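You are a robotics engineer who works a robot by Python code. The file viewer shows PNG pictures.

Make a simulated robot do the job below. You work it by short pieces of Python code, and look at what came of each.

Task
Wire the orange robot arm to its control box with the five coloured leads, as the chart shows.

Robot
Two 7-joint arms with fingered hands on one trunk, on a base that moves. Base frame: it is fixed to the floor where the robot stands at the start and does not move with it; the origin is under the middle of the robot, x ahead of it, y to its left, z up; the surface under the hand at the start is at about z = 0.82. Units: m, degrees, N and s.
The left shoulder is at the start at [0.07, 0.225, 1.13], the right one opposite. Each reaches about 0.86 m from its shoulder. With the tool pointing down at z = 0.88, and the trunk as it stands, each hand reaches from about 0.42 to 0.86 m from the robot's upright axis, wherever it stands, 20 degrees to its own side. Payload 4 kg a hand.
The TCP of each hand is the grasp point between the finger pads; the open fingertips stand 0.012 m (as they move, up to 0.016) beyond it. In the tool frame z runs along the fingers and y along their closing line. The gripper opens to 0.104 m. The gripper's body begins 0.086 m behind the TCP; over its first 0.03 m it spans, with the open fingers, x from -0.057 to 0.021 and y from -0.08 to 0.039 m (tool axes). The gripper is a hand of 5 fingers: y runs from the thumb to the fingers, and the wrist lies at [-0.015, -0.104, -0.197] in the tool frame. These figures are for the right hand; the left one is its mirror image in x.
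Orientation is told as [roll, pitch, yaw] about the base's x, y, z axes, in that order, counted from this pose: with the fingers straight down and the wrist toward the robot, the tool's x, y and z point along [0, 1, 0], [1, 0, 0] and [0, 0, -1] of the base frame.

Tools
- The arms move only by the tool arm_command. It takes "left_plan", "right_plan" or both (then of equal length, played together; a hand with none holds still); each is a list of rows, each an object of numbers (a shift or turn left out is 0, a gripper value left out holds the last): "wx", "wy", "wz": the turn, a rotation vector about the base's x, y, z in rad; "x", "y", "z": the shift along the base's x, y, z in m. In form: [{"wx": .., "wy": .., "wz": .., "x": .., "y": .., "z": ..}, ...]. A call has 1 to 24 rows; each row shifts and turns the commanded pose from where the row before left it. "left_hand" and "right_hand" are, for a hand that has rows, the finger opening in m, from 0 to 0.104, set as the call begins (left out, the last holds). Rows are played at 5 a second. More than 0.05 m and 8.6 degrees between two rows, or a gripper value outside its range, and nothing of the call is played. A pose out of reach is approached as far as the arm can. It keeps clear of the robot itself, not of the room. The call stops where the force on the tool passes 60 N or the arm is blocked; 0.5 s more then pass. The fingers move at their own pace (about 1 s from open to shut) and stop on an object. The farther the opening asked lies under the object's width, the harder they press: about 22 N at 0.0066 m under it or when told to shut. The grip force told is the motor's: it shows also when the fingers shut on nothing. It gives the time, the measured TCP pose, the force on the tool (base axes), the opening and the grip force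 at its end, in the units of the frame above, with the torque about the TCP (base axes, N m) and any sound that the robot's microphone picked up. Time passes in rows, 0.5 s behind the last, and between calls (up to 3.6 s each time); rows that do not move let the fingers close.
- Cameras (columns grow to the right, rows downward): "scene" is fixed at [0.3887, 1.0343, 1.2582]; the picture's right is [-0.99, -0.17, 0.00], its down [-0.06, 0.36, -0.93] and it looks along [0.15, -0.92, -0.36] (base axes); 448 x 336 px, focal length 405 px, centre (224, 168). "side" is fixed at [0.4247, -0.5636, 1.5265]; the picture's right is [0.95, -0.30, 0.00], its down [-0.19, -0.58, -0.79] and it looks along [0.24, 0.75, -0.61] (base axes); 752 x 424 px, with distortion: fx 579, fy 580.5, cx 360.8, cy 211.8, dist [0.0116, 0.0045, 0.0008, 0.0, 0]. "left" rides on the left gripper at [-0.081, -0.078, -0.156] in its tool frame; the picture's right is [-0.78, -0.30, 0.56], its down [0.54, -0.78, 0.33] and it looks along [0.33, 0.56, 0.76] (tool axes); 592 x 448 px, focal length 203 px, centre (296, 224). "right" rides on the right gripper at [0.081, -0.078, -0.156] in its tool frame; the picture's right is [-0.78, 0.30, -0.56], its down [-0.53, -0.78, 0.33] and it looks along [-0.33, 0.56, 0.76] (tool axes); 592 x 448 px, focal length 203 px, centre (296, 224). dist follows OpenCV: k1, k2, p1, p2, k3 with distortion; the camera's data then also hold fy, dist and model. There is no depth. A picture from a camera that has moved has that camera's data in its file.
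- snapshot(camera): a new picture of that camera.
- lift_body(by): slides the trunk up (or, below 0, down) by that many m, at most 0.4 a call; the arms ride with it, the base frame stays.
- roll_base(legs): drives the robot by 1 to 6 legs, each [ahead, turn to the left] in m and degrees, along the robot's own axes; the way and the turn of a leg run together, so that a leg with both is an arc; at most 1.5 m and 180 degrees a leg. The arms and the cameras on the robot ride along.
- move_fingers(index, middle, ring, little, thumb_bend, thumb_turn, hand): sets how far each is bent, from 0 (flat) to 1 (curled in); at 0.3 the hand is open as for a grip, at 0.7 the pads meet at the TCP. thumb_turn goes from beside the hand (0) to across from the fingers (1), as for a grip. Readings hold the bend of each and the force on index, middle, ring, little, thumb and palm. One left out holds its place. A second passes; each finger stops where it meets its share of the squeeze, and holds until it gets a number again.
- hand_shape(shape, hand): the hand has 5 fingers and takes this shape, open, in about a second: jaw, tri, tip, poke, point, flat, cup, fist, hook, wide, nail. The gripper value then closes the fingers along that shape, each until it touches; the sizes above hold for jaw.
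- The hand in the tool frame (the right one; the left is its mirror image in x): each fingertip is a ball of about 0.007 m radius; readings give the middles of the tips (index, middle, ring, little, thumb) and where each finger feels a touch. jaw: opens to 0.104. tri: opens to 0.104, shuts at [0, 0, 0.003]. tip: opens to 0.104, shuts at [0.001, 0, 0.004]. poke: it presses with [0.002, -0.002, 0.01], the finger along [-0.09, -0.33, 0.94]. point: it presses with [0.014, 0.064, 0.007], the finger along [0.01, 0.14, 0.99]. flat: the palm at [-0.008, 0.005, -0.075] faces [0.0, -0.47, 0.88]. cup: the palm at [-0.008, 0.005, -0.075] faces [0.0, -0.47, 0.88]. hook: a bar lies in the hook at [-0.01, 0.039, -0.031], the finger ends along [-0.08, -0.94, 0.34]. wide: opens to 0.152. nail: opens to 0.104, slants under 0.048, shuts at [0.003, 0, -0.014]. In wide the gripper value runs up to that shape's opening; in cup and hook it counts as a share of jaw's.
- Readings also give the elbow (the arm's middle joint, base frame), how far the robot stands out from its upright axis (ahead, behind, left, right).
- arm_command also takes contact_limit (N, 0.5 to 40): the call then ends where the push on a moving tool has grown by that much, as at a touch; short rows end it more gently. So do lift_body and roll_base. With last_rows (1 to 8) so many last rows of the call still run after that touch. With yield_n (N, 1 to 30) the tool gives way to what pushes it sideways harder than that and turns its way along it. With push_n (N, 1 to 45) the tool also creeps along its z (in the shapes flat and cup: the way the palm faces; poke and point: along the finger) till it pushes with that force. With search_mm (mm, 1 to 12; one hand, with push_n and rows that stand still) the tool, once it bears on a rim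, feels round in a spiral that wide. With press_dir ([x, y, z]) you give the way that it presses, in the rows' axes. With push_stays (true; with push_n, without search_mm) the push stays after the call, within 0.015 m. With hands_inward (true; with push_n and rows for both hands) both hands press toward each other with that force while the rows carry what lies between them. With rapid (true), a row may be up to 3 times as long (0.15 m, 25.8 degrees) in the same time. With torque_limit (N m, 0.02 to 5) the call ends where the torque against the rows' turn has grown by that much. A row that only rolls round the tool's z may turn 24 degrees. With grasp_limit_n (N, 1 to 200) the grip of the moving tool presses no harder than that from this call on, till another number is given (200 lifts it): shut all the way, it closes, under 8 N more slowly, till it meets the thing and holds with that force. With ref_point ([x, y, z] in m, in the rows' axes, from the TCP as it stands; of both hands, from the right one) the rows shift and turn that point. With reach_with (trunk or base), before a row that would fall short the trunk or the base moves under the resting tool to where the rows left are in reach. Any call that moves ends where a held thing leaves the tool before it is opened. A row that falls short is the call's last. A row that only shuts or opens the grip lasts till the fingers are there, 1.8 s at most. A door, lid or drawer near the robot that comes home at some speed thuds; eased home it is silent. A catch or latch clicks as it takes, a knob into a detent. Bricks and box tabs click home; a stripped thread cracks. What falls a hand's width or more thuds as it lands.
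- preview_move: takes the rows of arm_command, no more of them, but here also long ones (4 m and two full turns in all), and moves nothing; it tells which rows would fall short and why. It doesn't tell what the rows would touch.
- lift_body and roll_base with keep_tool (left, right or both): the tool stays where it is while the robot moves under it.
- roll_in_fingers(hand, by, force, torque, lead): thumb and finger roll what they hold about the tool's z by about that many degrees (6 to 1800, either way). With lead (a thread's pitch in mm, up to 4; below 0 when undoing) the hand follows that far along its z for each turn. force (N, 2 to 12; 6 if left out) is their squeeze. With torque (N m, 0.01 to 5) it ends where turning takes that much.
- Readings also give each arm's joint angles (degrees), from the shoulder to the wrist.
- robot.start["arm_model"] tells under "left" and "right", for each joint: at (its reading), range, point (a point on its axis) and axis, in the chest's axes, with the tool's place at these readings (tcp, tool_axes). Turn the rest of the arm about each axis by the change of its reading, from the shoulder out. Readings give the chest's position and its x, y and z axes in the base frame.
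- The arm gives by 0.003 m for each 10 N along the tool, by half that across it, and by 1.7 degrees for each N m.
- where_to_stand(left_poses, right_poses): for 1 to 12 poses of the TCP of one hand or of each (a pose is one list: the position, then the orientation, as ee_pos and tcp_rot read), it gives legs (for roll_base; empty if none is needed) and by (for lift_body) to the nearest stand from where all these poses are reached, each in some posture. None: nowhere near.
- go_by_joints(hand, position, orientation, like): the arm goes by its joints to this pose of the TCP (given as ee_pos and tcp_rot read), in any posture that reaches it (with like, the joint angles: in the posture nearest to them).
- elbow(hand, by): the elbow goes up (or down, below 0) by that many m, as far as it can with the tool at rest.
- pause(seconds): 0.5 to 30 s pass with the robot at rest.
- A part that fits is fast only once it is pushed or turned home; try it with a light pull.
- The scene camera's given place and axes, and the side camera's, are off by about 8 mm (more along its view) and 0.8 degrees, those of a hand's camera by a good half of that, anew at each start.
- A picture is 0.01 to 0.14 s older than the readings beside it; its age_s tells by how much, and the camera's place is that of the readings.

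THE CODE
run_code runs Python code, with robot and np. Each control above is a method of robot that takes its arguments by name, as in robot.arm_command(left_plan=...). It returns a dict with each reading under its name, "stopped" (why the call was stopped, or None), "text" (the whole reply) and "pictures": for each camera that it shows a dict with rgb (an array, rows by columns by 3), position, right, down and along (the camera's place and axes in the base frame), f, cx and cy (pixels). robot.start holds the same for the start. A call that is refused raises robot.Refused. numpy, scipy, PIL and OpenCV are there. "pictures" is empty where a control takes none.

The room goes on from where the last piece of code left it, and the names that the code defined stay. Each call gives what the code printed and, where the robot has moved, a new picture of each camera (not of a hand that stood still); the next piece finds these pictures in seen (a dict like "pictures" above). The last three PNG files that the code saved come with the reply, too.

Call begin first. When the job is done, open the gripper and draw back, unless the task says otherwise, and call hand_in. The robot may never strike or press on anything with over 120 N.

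Request:
begin()

```text
The code runs in /workdir/runs/start0.
time: 0.0
left_ee_pos: [0.3875, 0.471, 1.1078]
left_tcp_rot: [-0.1, 0.0, 0.0]
left_wrist_force: [-0.1, 0.5, 0.5]
left_torque: [0.01, -0.03, 0.02]
left_opening: 0.1039
left_grip_force: 0.2
left_shape: jaw
left_bend: [0.3, 0.3, 0.3, 0.3, 0.3, 0.97]
left_finger forces: [0.0, 0.0, 0.0, 0.0, 0.1, 0.1]
left_fingertips: [[-0.0059, 0.0575, 0.0034], [0.0112, 0.059, 0.0041], [0.028, 0.0602, -0.0001], [0.0424, 0.0572, -0.0192], [0.0, -0.0592, 0.0022]]
left_joint angles: [6.2, 76.3, 42.0, 114.6, 83.5, -104.3, 15.6]
left_elbow: [0.0906, 0.5511, 1.0668]
right_ee_pos: [0.611, 0.0546, 1.1846]
right_tcp_rot: [0.0, 0.0, 0.0]
right_wrist_force: [0.1, 0.3, -0.3]
right_torque: [-0.01, 0.0, 0.01]
right_opening: 0.1036
right_grip_force: 0.0
right_shape: jaw
right_bend: [0.3, 0.3, 0.3, 0.3, 0.3, 0.97]
right_finger forces: [0.0, 0.0, 0.0, 0.0, 0.1, 0.0]
right_fingertips: [[0.006, 0.0585, 0.003], [-0.0115, 0.0591, 0.0044], [-0.0281, 0.0588, -0.0003], [-0.0428, 0.0568, -0.0183], [0.0008, -0.0589, 0.0022]]
right_joint angles: [118.2, 2.5, -86.9, 62.4, -99.0, 88.3, -120.2]
right_elbow: [0.3613, -0.2187, 1.2888]
trunk travel left (down, up): [-0.625, 0.315]
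robot x, y, heading: [0.0013, -0.0001, 0.2]
stands out: [0.687, 0.27, 0.615, 0.308]
chest position: [0.0002, -0.0006, 1.13]
chest axes: [[1.0, 0.0, -0.0002], [0.0, 1.0, -0.0002], [0.0002, 0.0002, 1.0]]
at 0 s; pictures: scene, right, left, side
```

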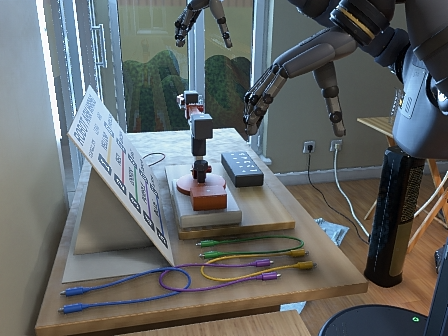

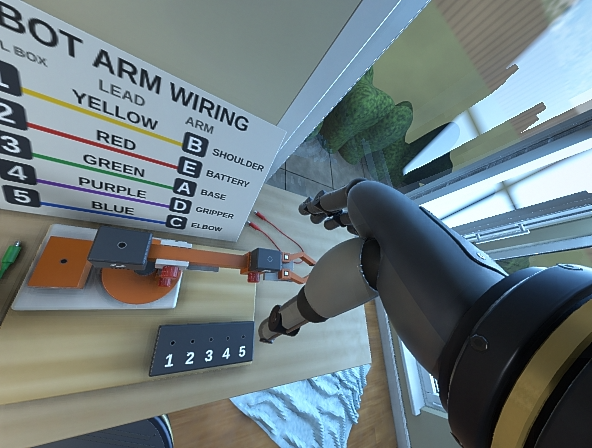

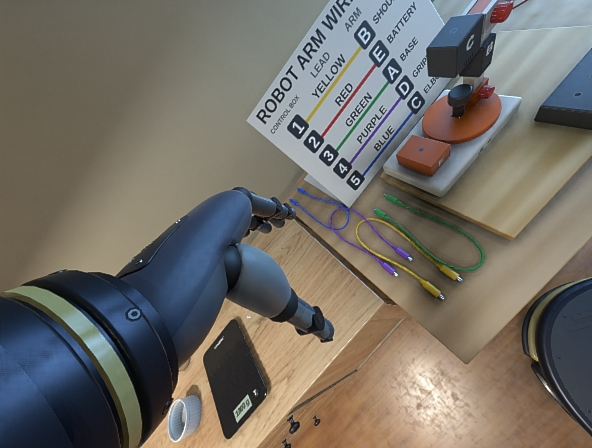

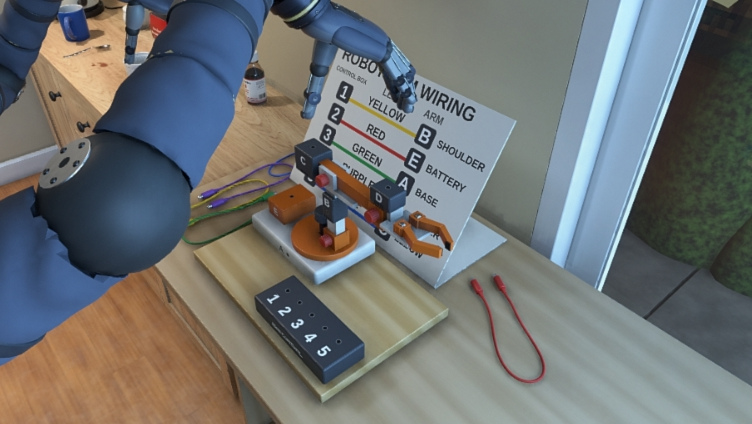

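```python
import os, json
from PIL import Image
print(os.getcwd())
s=robot.start
print(s.keys())
for k,p in s['pictures'].items():
    print(k,{a:(b if a!='rgb' else b.shape) for a,b in p.items()})
print(s['arm_model'])
def up(p,name,box=None,k=3):
    im=Image.fromarray(p['rgb'])
    if box: im=im.crop(box)
    im=im.resize((int(im.width*k),int(im.height*k)),Image.BICUBIC); im.save(name)
up(s['pictures']['side'],'a.png',(170,110,590,424),3)
up(s['pictures']['right'],'b.png',(0,170,340,400),4)
up(s['pictures']['left'],'c.png',(270,0,592,330),4)
```

```text
/workdir/runs/start0
dict_keys(['stopped', 'text', 'time', 'left_ee_pos', 'left_tcp_rot', 'left_wrist_force', 'left_torque', 'left_opening', 'left_grip_force', 'left_shape', 'left_bend', 'left_finger forces', 'left_fingertips', 'left_joint angles', 'left_elbow', 'right_ee_pos', 'right_tcp_rot', 'right_wrist_force', 'right_torque', 'right_opening', 'right_grip_force', 'right_shape', 'right_bend', 'right_finger forces', 'right_fingertips', 'right_joint angles', 'right_elbow', 'trunk travel left (down, up)', 'robot x, y, heading', 'stands out', 'chest position', 'chest axes', 'pictures', 'arm_model'])
scene {'position': array([0.3887, 1.0343, 1.2582]), 'right': array([-0.9862, -0.1653,  0.    ]), 'down': array([-0.0602,  0.3591, -0.9314]), 'along': array([ 0.1539, -0.9186, -0.3641]), 'f': 405.4, 'cx': 224.0, 'cy': 168.0, 'age_s': 0.119, 'rgb': (336, 448, 3)}
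right {'position': array([0.5341, 0.1358, 1.3402]), 'right': array([ 0.297 , -0.7755,  0.5571]), 'down': array([-0.7768, -0.5356, -0.3313]), 'along': array([ 0.5553, -0.3344, -0.7614]), 'f': 203.3, 'cx': 296.0, 'cy': 224.0, 'age_s': 0.117, 'rgb': (448, 592, 3)}
left {'position': array([0.3083, 0.3911, 1.2628]), 'right': array([-0.2958, -0.7767, -0.5561]), 'down': array([-0.7763,  0.5347, -0.3338]), 'along': array([ 0.5566,  0.333 , -0.761 ]), 'f': 203.3, 'cx': 296.0, 'cy': 224.0, 'age_s': 0.127, 'rgb': (448, 592, 3)}
side {'position': array([ 0.4247, -0.5636,  1.5265]), 'right': array([ 0.9529, -0.3033,  0.    ]), 'down': array([-0.186 , -0.5843, -0.79  ]), 'along': array([ 0.2396,  0.7527, -0.6132]), 'f': 579.0, 'cx': 360.8, 'cy': 211.8, 'fy': 580.5, 'dist': array([0.0116, 0.0045, 0.0008, 0.    , 0.    ]), 'model': 'radial', 'age_s': 0.116, 'rgb': (424, 752, 3)}
{'left': {'at': [6.21, 76.34, 42.03, 114.59, 83.54, -104.29, 15.61], 'range': [[-66.0, 170.0], [-23.0, 147.0], [-147.0, 147.0], [2.0, 144.0], [-164.0, 164.0], [-115.0, 115.0], [-172.0, 172.0]], 'point': [[0.0698, 0.1547, 0.0001], [0.0698, 0.2247, 0.0001], [0.0723, 0.3209, -0.0231], [0.0916, 0.5486, -0.0627], [0.1568, 0.5417, 0.0144], [0.2826, 0.4867, 0.1743], [0.3157, 0.4867, 0.1304]], 'axis': [[0.0, -1.0, -0.0002], [0.9941, 0.0, 0.1083], [-0.0256, -0.9718, 0.2345], [0.7438, -0.1752, -0.645], [-0.5967, 0.2608, -0.7589], [-0.2156, -0.963, -0.1614], [-0.6018, 0.0009, 0.7986]], 'slides': [False, False, False, False, False, False, False], 'tcp': [0.387, 0.4715, -0.0229], 'tool_axes': [[0.0008, 1.0, -0.0005], [1.0, -0.0008, 0.0], [0.0, -0.0005, -1.0]]}, 'right': {'at': [118.2, 2.47, -86.93, 62.41, -99.03, 88.29, -120.17], 'range': [[-66.0, 170.0], [-23.0, 147.0], [-147.0, 147.0], [2.0, 144.0], [-164.0, 164.0], [-115.0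, 115.0], [-172.0, 172.0]], 'point': [[0.0698, -0.1553, 0.0], [0.0698, -0.2253, 0.0], [0.157, -0.2295, 0.0468], [0.3606, -0.2196, 0.1572], [0.4176, -0.1439, 0.1926], [0.506, 0.0383, 0.2514], [0.5391, 0.0383, 0.2075]], 'axis': [[0.0, -1.0, -0.0002], [0.4727, 0.0002, -0.8812], [0.8804, -0.0433, 0.4723], [-0.4741, -0.0537, 0.8788], [0.419, 0.8641, 0.2788], [-0.6904, 0.5027, -0.5203], [0.602, 0.0002, -0.7985]], 'slides': [False, False, False, False, False, False, False], 'tcp': [0.6105, 0.0533, 0.0542], 'tool_axes': [[0.0, 1.0, 0.0002], [1.0, 0.0, 0.0002], [0.0002, 0.0002, -1.0]]}}
at 0 s; pictures: a.png, b.png, c.png
```

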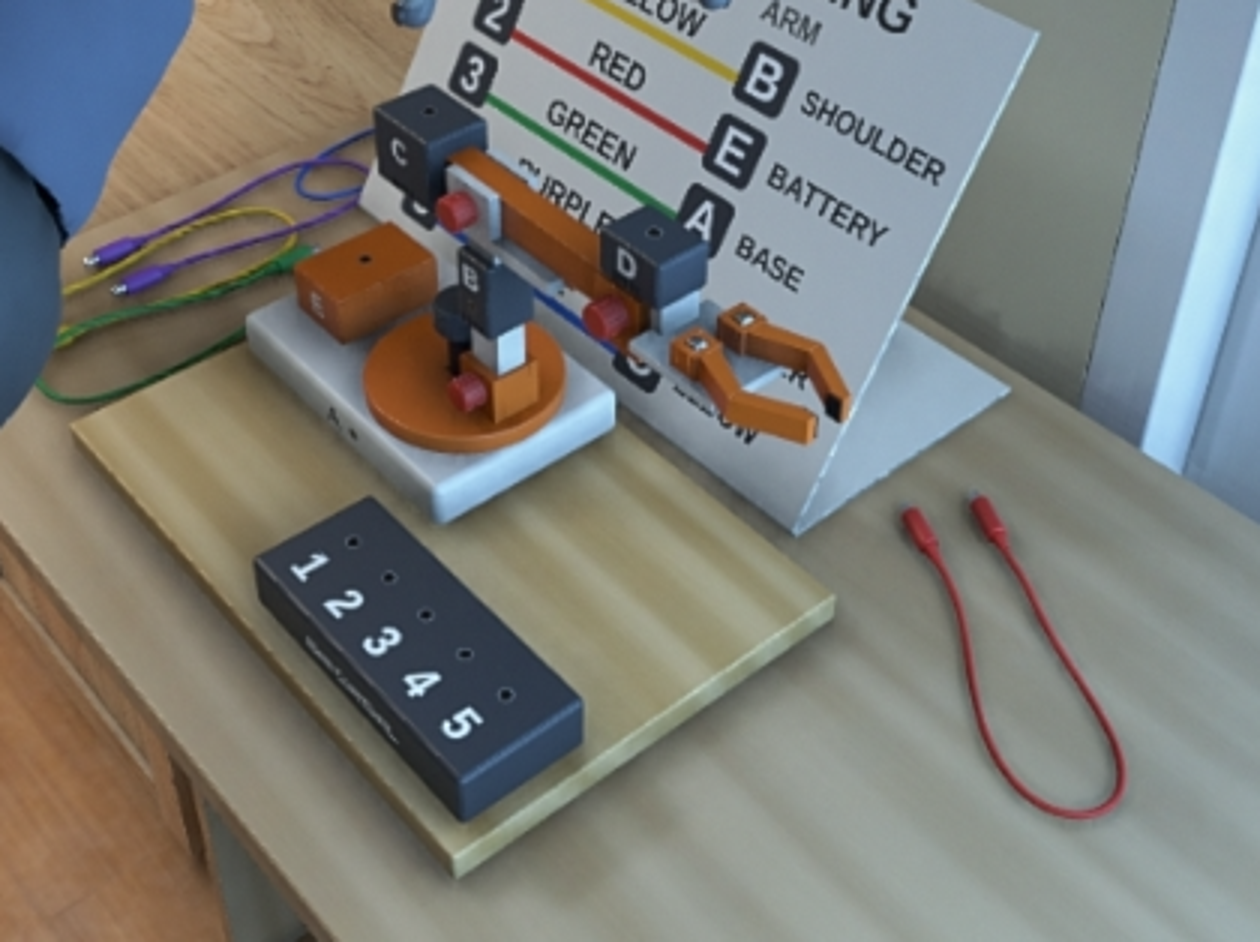

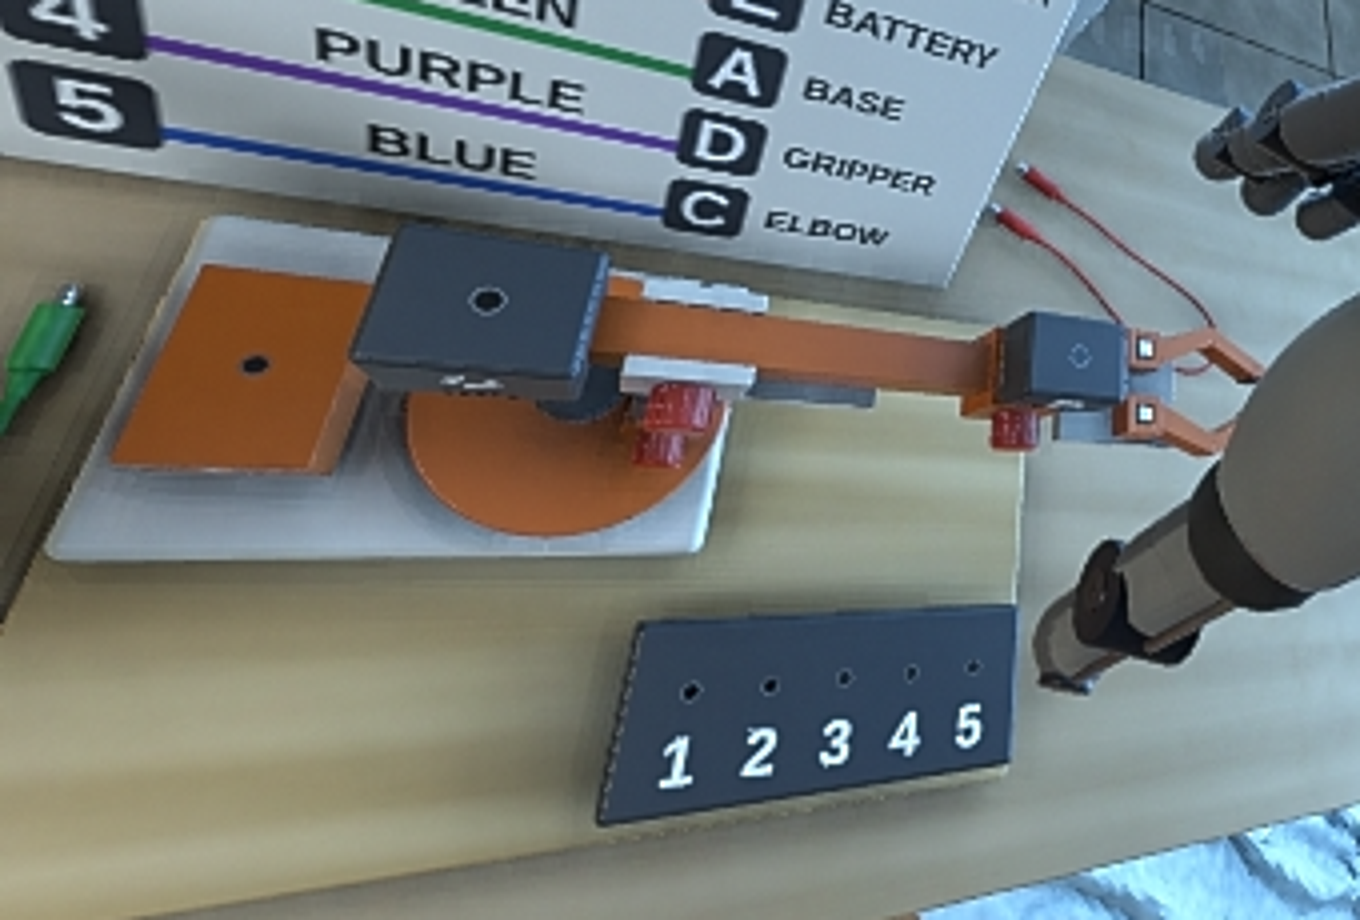

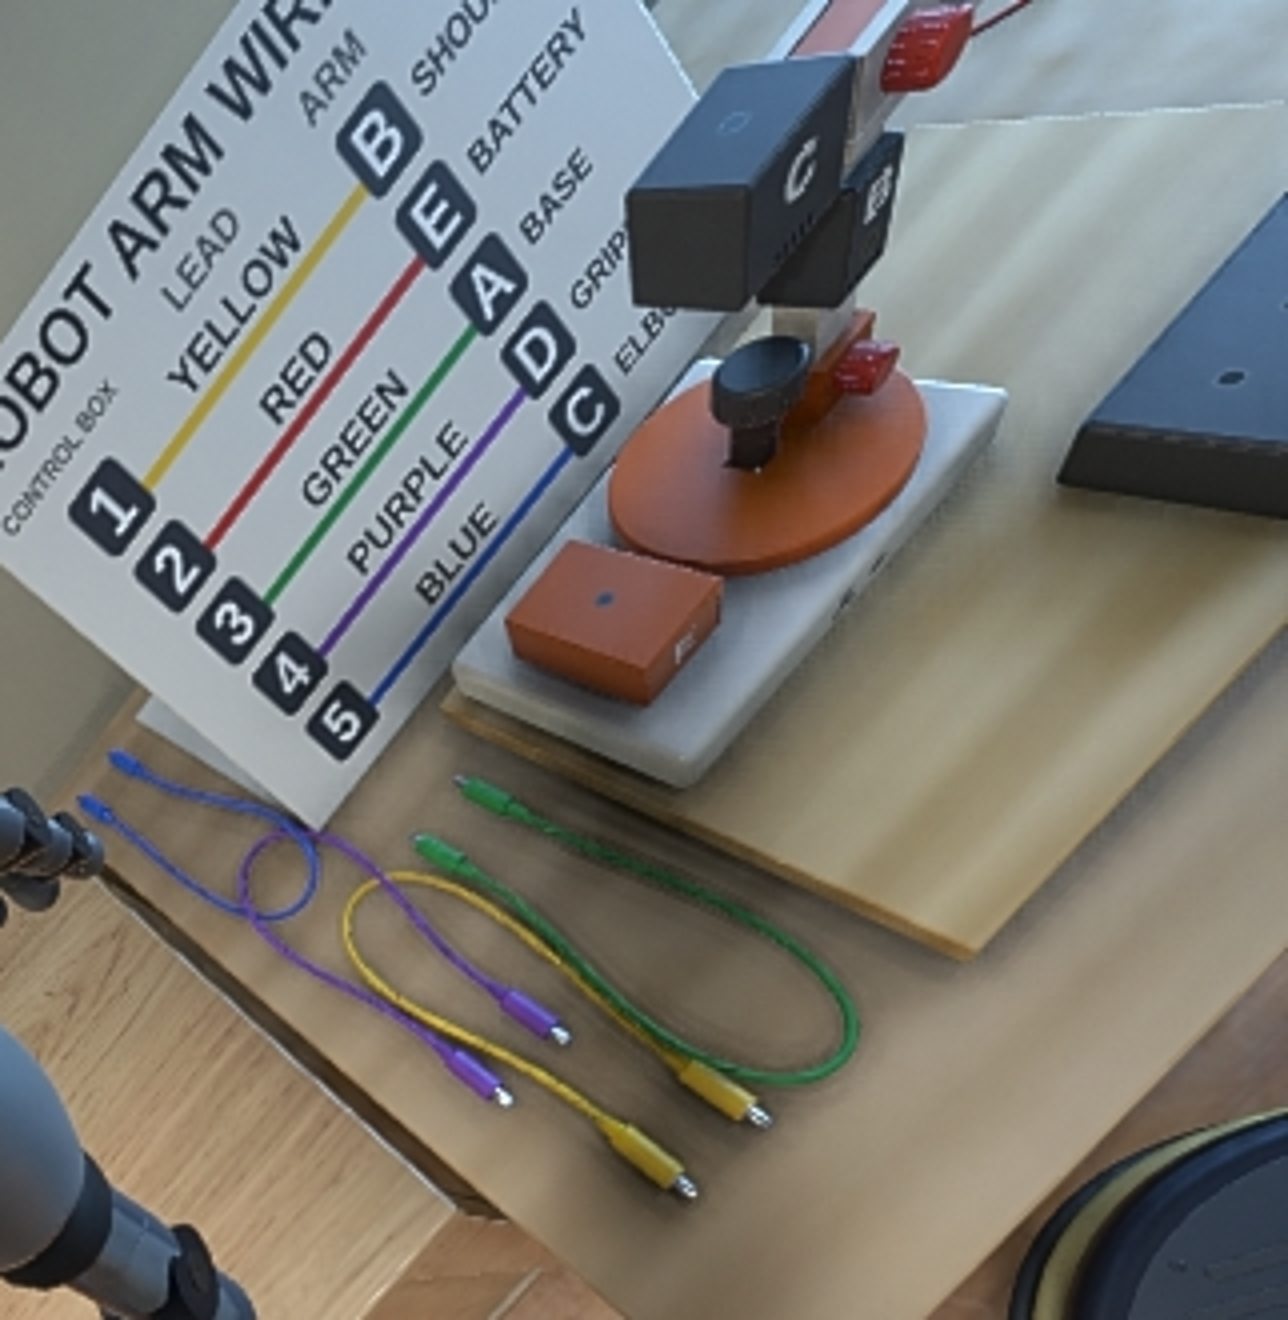

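```python
import cv2, time
from scipy.spatial.transform import Rotation as Rot
from PIL import ImageDraw
np.set_printoptions(precision=4,suppress=True,linewidth=160)
def ray(p,uv):
    u,v=uv
    x=(u-p['cx'])/p['f']; y=(v-p['cy'])/p.get('fy',p['f'])
    if 'dist' in p:
        K=np.array([[p['f'],0,p['cx']],[0,p['fy'],p['cy']],[0,0,1.]])
        x,y=cv2.undistortPoints(np.array([[[u,v]]],float),K,np.array(p['dist']))[0,0]
    d=x*np.array(p['right'])+y*np.array(p['down'])+np.array(p['along'])
    return np.array(p['position']),d/np.linalg.norm(d)
def proj(p,X):
    X=np.array(X,float); d=X-p['position']
    x=d@p['right']/(d@p['along']); y=d@p['down']/(d@p['along'])
    if 'dist' in p:
        k1,k2,p1,p2,k3=p['dist']; r2=x*x+y*y; f=1+k1*r2+k2*r2*r2
        x,y=x*f+2*p1*x*y+p2*(r2+2*x*x), y*f+p1*(r2+2*y*y)+2*p2*x*y
    return np.stack([p['cx']+p['f']*x,p['cy']+p.get('fy',p['f'])*y],-1)
def tri(obs):
    A=np.zeros((3,3));b=np.zeros(3)
    for p,uv in obs:
        o,d=ray(p,uv); M=np.eye(3)-np.outer(d,d); A+=M; b+=M@o
    X=np.linalg.solve(A,b)
    return X,[float(np.round(np.linalg.norm(proj(p,X)-uv),1)) for p,uv in obs]
def onz(p,uv,z):
    o,d=ray(p,uv); return o+d*(z-o[2])/d[2]
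P=s['pictures']
S=lambda x,y:(P['side'],(170+x/3,110+y/3))
R_=lambda x,y:(P['right'],(x/4,170+y/4))
L_=lambda x,y:(P['left'],(270+x/4,y/4))
for n,o in dict(s1=[S(352,541),R_(691,691),L_(1231,377)],s2=[S(389,577),R_(770,685)],s3=[S(426,614),R_(845,678)],s4=[S(465,653),R_(911,672)],s5=[S(505,694),R_(973,666)],
  C=[S(429,111),R_(488,299),L_(735,122)],D=[S(654,232),R_(1079,354)],E=[S(365,259),R_(255,365),L_(604,599)],A=[S(353,434),L_(878,565)],
  redtip1=[S(905,505),R_(995,210)],redtip2=[S(975,492),R_(1022,170)],green=[R_(72,290),L_(457,779)],purp1=[S(115,291),L_(568,1040)],purp2=[S(86,262),L_(512,1102)],
  boardc=[S(72,425),L_(975,945)],chartc=[S(797,533),R_(945,288)],basec=[S(437,490),R_(700,545),L_(1005,392)]).items():
    print(n,*tri(o))
up(P['scene'],'a.png',(40,70,340,330),4)
up(P['side'],'b.png',(270,130,420,290),8)
```

```text
s1 [0.5039 0.0734 0.8779] [3.8, 1.7, 5.8]
s2 [0.5194 0.0435 0.8823] [1.1, 1.1]
s3 [0.5315 0.0135 0.8826] [0.9, 0.8]
s4 [ 0.5435 -0.0157  0.8819] [0.9, 0.8]
s5 [ 0.5554 -0.0453  0.8815] [0.7, 0.6]
C [0.5839 0.1976 1.0469] [4.6, 1.7, 7.1]
D [0.653  0.0366 1.0697] [1.2, 1.1]
E [0.5549 0.2693 0.9088] [3.8, 0.8, 4.5]
A [0.5223 0.1737 0.8605] [4.4, 4.6]
redtip1 [0.8149 0.0506 0.8372] [1.2, 0.7]
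redtip2 [0.856  0.0474 0.8372] [1.9, 1.1]
green [0.5575 0.3564 0.8276] [2.2, 1.7]
purp1 [0.4081 0.3862 0.8364] [3.1, 3.6]
purp2 [0.3936 0.4218 0.8386] [2.8, 3.3]
boardc [0.3716 0.2505 0.8464] [3.0, 4.1]
chartc [0.7498 0.0535 0.8318] [1.7, 1.1]
basec [0.5559 0.1024 0.8711] [4.1, 1.9, 5.6]
at 0 s; pictures: a.png, b.png
```

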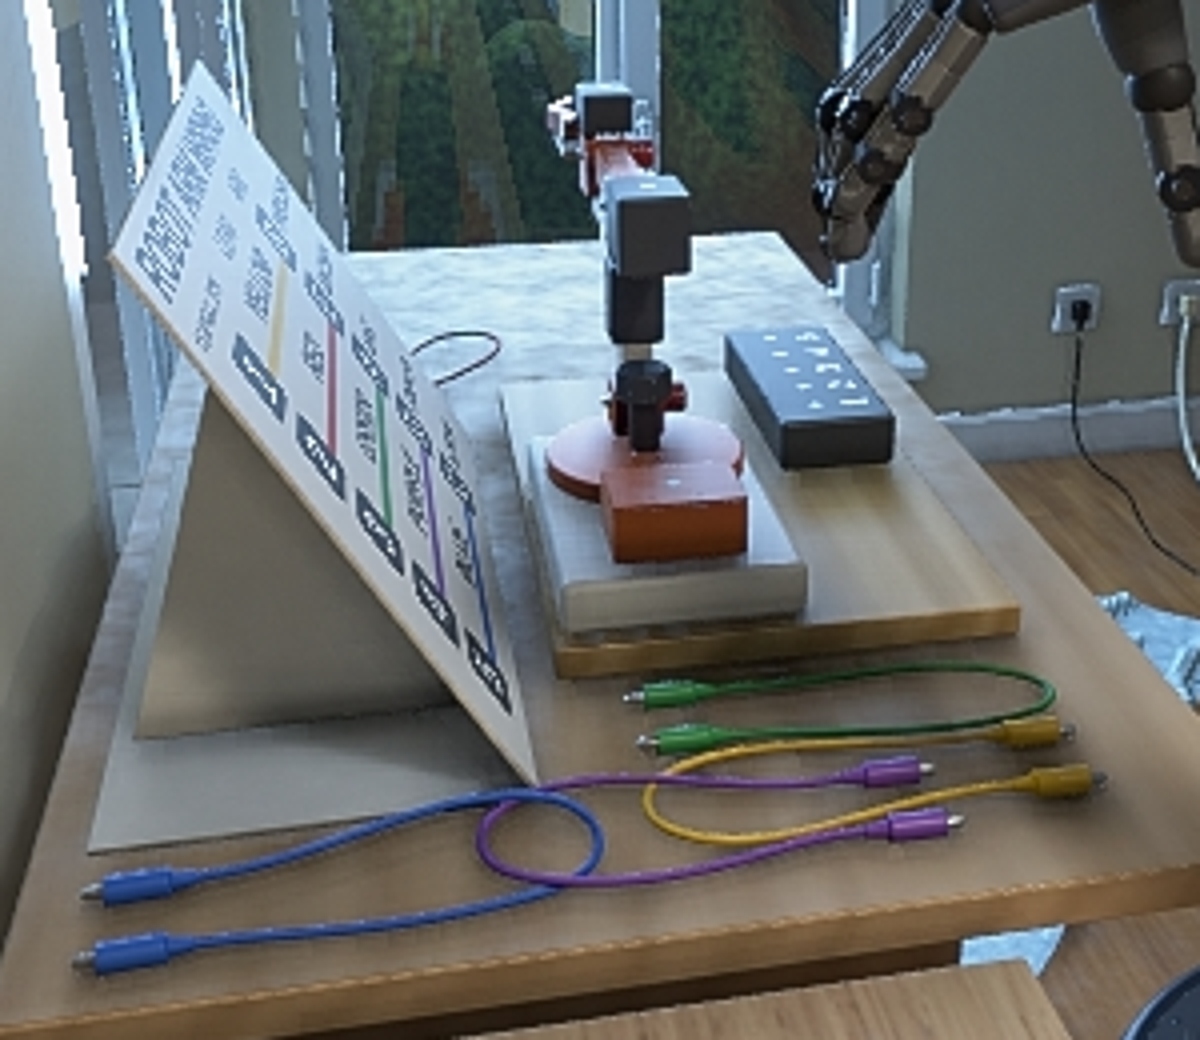

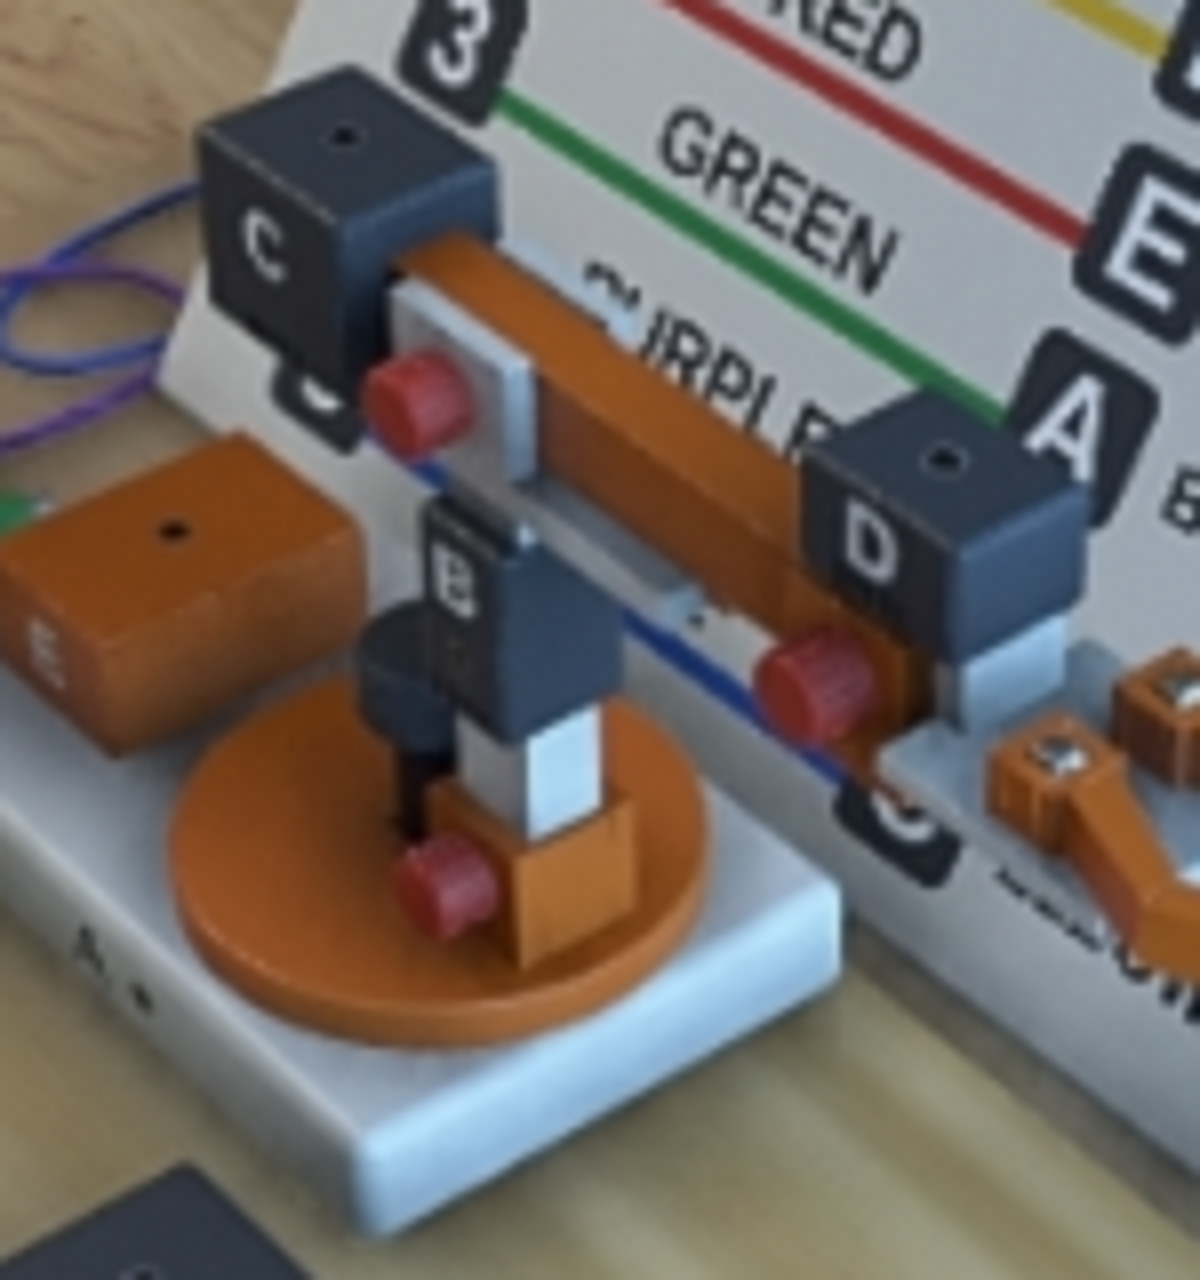

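```python
R0=np.array([[0,1,0],[1,0,0],[0,0,-1.]]).T
def rpy2R(r): return Rot.from_euler('xyz',r,degrees=True).as_matrix()@R0
def R2rpy(R): return Rot.from_matrix(R@R0.T).as_euler('xyz',degrees=True)
ST={'r':s}
def upd(r):
    if 'left_ee_pos' in r or 'right_ee_pos' in r:
        d=dict(ST['r']); d.update(r); ST['r']=d
    if r.get('stopped'): print('STOPPED:',r['stopped'])
    return r
def pose(h):
    r=ST['r']; return np.array(r[h+'_ee_pos'],float),rpy2R(r[h+'_tcp_rot'])
def mkrows(p0,Ra,p1,Rb,step=0.04,ang=7.5,nmin=1):
    dp=np.array(p1)-p0; w=Rot.from_matrix(Rb@Ra.T).as_rotvec()
    n=max(nmin,int(np.ceil(np.linalg.norm(dp)/step)),int(np.ceil(np.degrees(np.linalg.norm(w))/ang)))
    return [dict(x=float(dp[0]/n),y=float(dp[1]/n),z=float(dp[2]/n),wx=float(w[0]/n),wy=float(w[1]/n),wz=float(w[2]/n)) for i in range(n)]
def prev(h,p,R=None):
    p0,Ra=pose(h); R=Ra if R is None else R
    r=robot.preview_move(**{h+'_plan':mkrows(p0,Ra,p,R,step=1,ang=90)})
    return r['text']
def go(h,p,R=None,step=0.04,ang=7.5,quiet=False,**kw):
    p0,Ra=pose(h); R=Ra if R is None else R
    rows=mkrows(p0,Ra,p,R,step,ang)
    for i in range(0,len(rows),24):
        r=upd(robot.arm_command(**{h+'_plan':rows[i:i+24]},**kw))
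        if r.get('stopped'): break
    p1,R1=pose(h)
    if not quiet: print(h,'at',p1,R2rpy(R1).round(1),'err mm',((p1-p)*1000).round(1),'deg',np.degrees(Rot.from_matrix(R1@R.T).magnitude()).round(1),'F',r[h+'_wrist_force'],'q',r[h+'_joint angles'])
    return r
VIEWS=[]
def snap(c):
    r=robot.snapshot(camera=c); p=dict(r['pictures'][c]); p['cam']=c
    if c in('left','right'): p['tool']=pose(c)
    p['id']=len(VIEWS); VIEWS.append(p); return p
for c in P:
    p=dict(P[c]); p['cam']=c
    if c in('left','right'): p['tool']=pose(c)
    p['id']=len(VIEWS); VIEWS.append(p)
print([(v['id'],v['cam']) for v in VIEWS])
Rt=rpy2R([0,-10,5])
print(prev('right',[0.47,0.03,1.12],Rt))
r=go('right',[0.50,0.03,1.18],Rt)
print(r['text'])
r=robot.snapshot(camera='right'); print(r.keys()); print(r['text'])
v=snap('right')
```

```text
[(0, 'scene'), (1, 'right'), (2, 'left'), (3, 'side')]
every row is in reach
right fingertips at the last pose, as now bent (base frame): [[0.527, 0.04, 1.127], [0.529, 0.023, 1.126], [0.53, 0.006, 1.13], [0.526, -0.009, 1.148], [0.412, 0.024, 1.107]]
right at [0.4966 0.0299 1.1835] [  0.3 -10.    4.8] err mm [-3.4 -0.1  3.5] deg 0.3 F [0.3, -0.8, 0.1] q [123.0, 17.1, -84.3, 101.9, -102.1, 90.6, -99.5]
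time: 1.9
left_ee_pos: [0.3875, 0.4709, 1.1078]
left_tcp_rot: [-0.1, 0.0, 0.0]
left_wrist_force: [-0.2, -1.9, 0.4]
left_torque: [0.02, -0.01, -0.01]
left_opening: 0.1039
left_grip_force: 0.2
left_shape: jaw
left_bend: [0.3, 0.3, 0.3, 0.3, 0.3, 0.97]
left_finger forces: [0.0, 0.0, 0.0, 0.1, 0.1, 0.0]
left_fingertips: [[-0.0059, 0.0575, 0.0034], [0.0112, 0.059, 0.0041], [0.028, 0.0602, -0.0001], [0.0424, 0.0572, -0.0192], [0.0, -0.0592, 0.0022]]
left_joint angles: [6.2, 76.4, 42.0, 114.6, 83.6, -104.3, 15.6]
left_elbow: [0.0906, 0.5511, 1.0668]
right_ee_pos: [0.4966, 0.0299, 1.1835]
right_tcp_rot: [0.3, -10.0, 4.8]
right_wrist_force: [0.3, -0.8, 0.1]
right_torque: [0.01, -0.02, -0.02]
right_opening: 0.1035
right_grip_force: 0.1
right_shape: jaw
right_bend: [0.3, 0.3, 0.3, 0.3, 0.3, 0.97]
right_finger forces: [0.0, 0.1, 0.0, 0.0, 0.1, 0.0]
right_fingertips: [[0.006, 0.0585, 0.003], [-0.0115, 0.0591, 0.0044], [-0.0281, 0.0588, -0.0003], [-0.0428, 0.0568, -0.0183], [0.0008, -0.0589, 0.0022]]
right_joint angles: [123.0, 17.1, -84.3, 101.9, -102.1, 90.6, -99.5]
right_elbow: [0.3359, -0.3018, 1.305]
right joints allow a turn about the tool's z of: [90.0, -60.0]
trunk travel left (down, up): [-0.625, 0.315]
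robot x, y, heading: [0.0013, -0.0001, 0.2]
stands out: [0.57, 0.27, 0.615, 0.36]
chest position: [0.0002, -0.0006, 1.13]
chest axes: [[1.0, 0.0, -0.0002], [0.0, 1.0, -0.0003], [0.0002, 0.0003, 1.0]]
dict_keys(['stopped', 'text', 'taken', 'pictures'])
taken
at 2 s; pictures: scene, right, side
```

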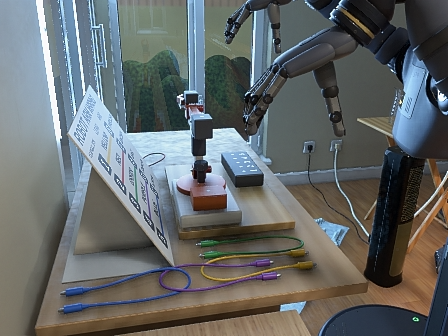

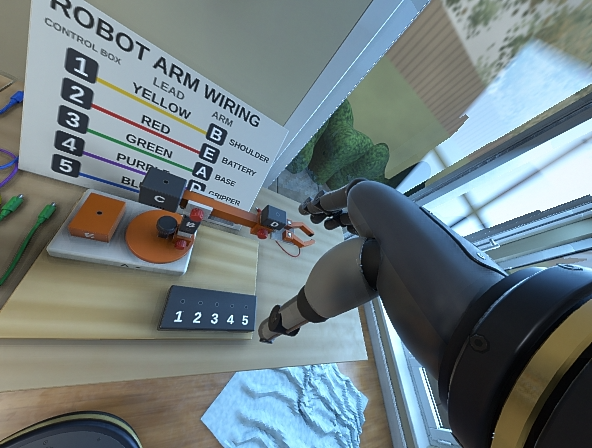

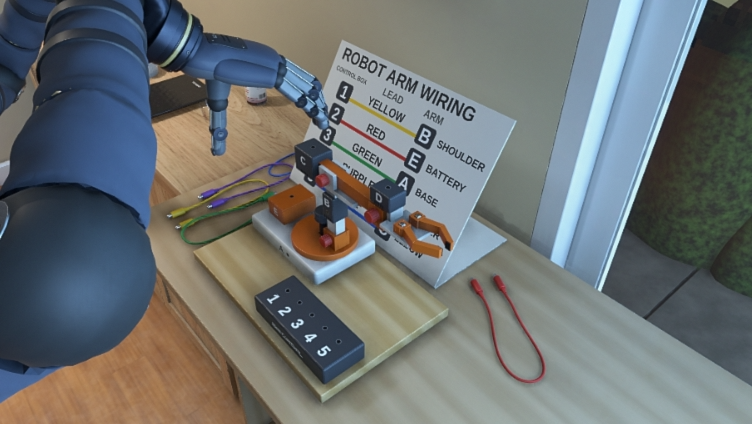

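```python
r=upd(robot.pause(seconds=1)); print(r['right_ee_pos'],r['right_tcp_rot'],r['right_joint angles'])
r=upd(robot.pause(seconds=1)); print(r['right_ee_pos'],r['right_tcp_rot'],r['right_joint angles'])
AM=s['arm_model']
def rotm(a,t):
    K=np.array([[0,-a[2],a[1]],[a[2],0,-a[0]],[-a[1],a[0],0]]); return np.eye(3)+np.sin(t)*K+(1-np.cos(t))*K@K
for h in AM:
    m=AM[h]; m['P']=np.array(m['point']); m['A']=np.array(m['axis']); m['A']/=np.linalg.norm(m['A'],axis=1)[:,None]
    U,_,Vt=np.linalg.svd(np.array(m['tool_axes']).T); m['R']=U@Vt
def chest():
    r=ST['r']; return np.array(r['chest position']),np.array(r['chest axes']).T
def fk(h,q,ch=None):
    m=AM[h]; c,Rc=ch if ch is not None else chest()
    R=Rc.copy(); t=c.copy(); pts=[];ax=[]
    for i in range(7):
        pts.append(R@m['P'][i]+t); ax.append(R@m['A'][i])
        Ri=rotm(m['A'][i],np.radians(q[i]-m['at'][i]))
        t=t+R@(m['P'][i]-Ri@m['P'][i]); R=R@Ri
    return R@np.array(m['tcp'])+t,R@m['R'],np.array(pts),np.array(ax)
p,R,pts,ax=fk('right',r['right_joint angles']); print(p,R2rpy(R),pts)
for c,h in ((1,'right'),(2,'left'),(4,'right')):
    v=VIEWS[c]; tp,tR=v['tool']
    print(tR.T@(v['position']-tp),tR.T@v['right'],tR.T@v['down'],tR.T@v['along'])
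```

```text
[0.4966, 0.0299, 1.1837] [0.3, -10.0, 4.8] [123.0, 17.1, -84.3, 101.9, -102.2, 90.6, -99.5]
[0.4966, 0.0299, 1.1837] [0.3, -10.0, 4.8] [123.0, 17.1, -84.3, 101.9, -102.2, 90.6, -99.5]
[0.4966 0.0283 1.182 ] [ 0.1425 -9.9089  4.7843] [[ 0.0699 -0.156   1.13  ]
 [ 0.0699 -0.226   1.13  ]
 [ 0.1493 -0.2551  1.1816]
 [ 0.3383 -0.304   1.3067]
 [ 0.3569 -0.2075  1.3308]
 [ 0.3615  0.0015  1.3582]
 [ 0.4016  0.0049  1.3207]]
[ 0.0812 -0.0769 -0.1556] [-0.7755  0.297  -0.5571] [-0.5356 -0.7768  0.3313] [-0.3344  0.5553  0.7614]
[-0.0802 -0.0792 -0.1549] [-0.7757 -0.2958  0.5575] [ 0.5353 -0.7763  0.3329] [0.3343 0.5566 0.7604]
[ 0.0808 -0.0762 -0.1546] [-0.7744  0.2981 -0.558 ] [-0.5364 -0.7769  0.3294] [-0.3353  0.5545  0.7616]
at 4 s; pictures: scene, side
```

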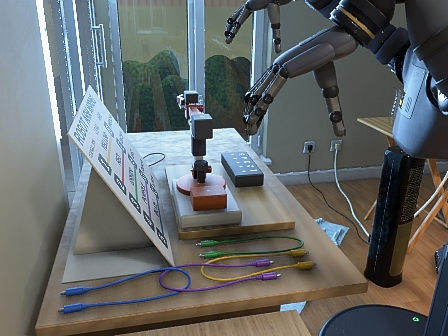

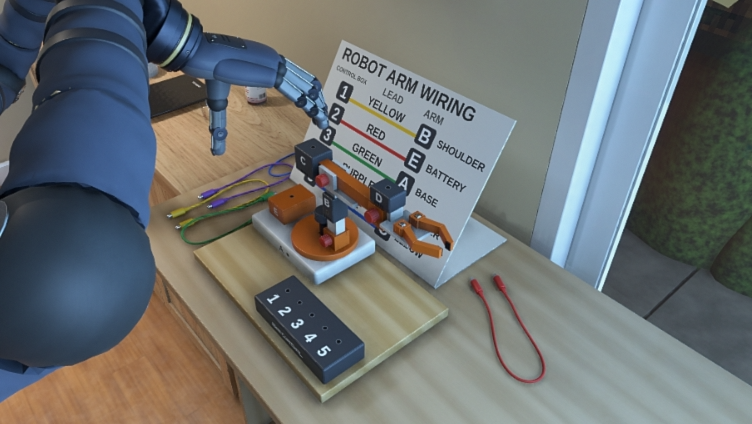

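```python
r=upd(robot.lift_body(by=0.15)); print(r['text'])
r=upd(robot.roll_base(legs=[[0,22]])); print(r['text'])
```

```text
time: 6.2
left_ee_pos: [0.3875, 0.473, 1.2555]
left_tcp_rot: [-0.1, 0.0, -0.1]
left_wrist_force: [-0.1, 0.0, 0.2]
left_torque: [-0.01, -0.02, -0.01]
left_opening: 0.1039
left_grip_force: 0.0
left_shape: jaw
left_bend: [0.3, 0.3, 0.3, 0.3, 0.3, 0.97]
left_finger forces: [0.1, 0.1, 0.0, 0.1, 0.0, 0.0]
left_fingertips: [[-0.0059, 0.0575, 0.0034], [0.0112, 0.059, 0.0041], [0.028, 0.0602, -0.0001], [0.0424, 0.0572, -0.0192], [0.0, -0.0592, 0.0022]]
left_joint angles: [5.9, 76.2, 42.3, 114.7, 83.5, -104.3, 15.5]
left_elbow: [0.0932, 0.5498, 1.2188]
right_ee_pos: [0.497, 0.0298, 1.332]
right_tcp_rot: [0.3, -10.0, 4.8]
right_wrist_force: [0.4, 0.7, -0.4]
right_torque: [0.01, 0.02, -0.01]
right_opening: 0.1035
right_grip_force: 0.0
right_shape: jaw
right_bend: [0.3, 0.3, 0.3, 0.3, 0.3, 0.97]
right_finger forces: [0.1, 0.0, 0.0, 0.0, 0.1, 0.1]
right_fingertips: [[0.006, 0.0585, 0.003], [-0.0115, 0.0591, 0.0044], [-0.0281, 0.0588, -0.0003], [-0.0428, 0.0568, -0.0183], [0.0008, -0.0589, 0.0022]]
right_joint angles: [122.9, 17.1, -84.3, 101.9, -102.3, 90.6, -99.5]
right_elbow: [0.34, -0.3019, 1.4557]
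trunk travel left (down, up): [-0.775, 0.165]
robot x, y, heading: [0.0013, -0.0001, 0.2]
stands out: [0.571, 0.27, 0.615, 0.36]
chest position: [0.0007, 0.0009, 1.2801]
chest axes: [[1.0, 0.0, -0.0004], [0.0, 1.0, -0.0003], [0.0004, 0.0003, 1.0]]
time: 8.2
left_ee_pos: [0.1835, 0.5826, 1.2559]
left_tcp_rot: [-0.2, 0.0, 21.8]
left_wrist_force: [-0.1, 0.9, -0.1]
left_torque: [-0.04, -0.05, 0.02]
left_opening: 0.1036
left_grip_force: 0.1
left_shape: jaw
left_bend: [0.3, 0.3, 0.3, 0.3, 0.3, 0.97]
left_finger forces: [0.0, 0.0, 0.0, 0.0, 0.0, 0.0]
left_fingertips: [[-0.0059, 0.0575, 0.0034], [0.0112, 0.059, 0.0041], [0.028, 0.0602, -0.0001], [0.0424, 0.0572, -0.0192], [0.0, -0.0592, 0.0022]]
left_joint angles: [5.9, 76.2, 42.3, 114.7, 83.5, -104.3, 15.6]
left_elbow: [-0.1172, 0.5433, 1.2189]
right_ee_pos: [0.4487, 0.2122, 1.3319]
right_tcp_rot: [0.0, -9.9, 27.0]
right_wrist_force: [-0.4, 0.0, 0.3]
right_torque: [-0.04, 0.01, 0.01]
right_opening: 0.1035
right_grip_force: 0.0
right_shape: jaw
right_bend: [0.3, 0.3, 0.3, 0.3, 0.3, 0.97]
right_finger forces: [0.0, 0.0, 0.1, 0.0, 0.0, 0.1]
right_fingertips: [[0.006, 0.0585, 0.003], [-0.0115, 0.0591, 0.0044], [-0.0281, 0.0588, -0.0003], [-0.0428, 0.0568, -0.0183], [0.0008, -0.0589, 0.0022]]
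right_joint angles: [122.9, 17.3, -84.2, 102.1, -102.2, 90.5, -99.9]
right_elbow: [0.4266, -0.1557, 1.4575]
trunk travel left (down, up): [-0.775, 0.165]
robot x, y, heading: [0.0007, -0.001, 21.8]
stands out: [0.57, 0.27, 0.616, 0.361]
chest position: [0.0002, 0.0005, 1.2803]
chest axes: [[0.9285, 0.3714, 0.0001], [-0.3714, 0.9285, -0.0008], [-0.0004, 0.0007, 1.0]]
at 8 s; pictures: scene, right, left, side
```

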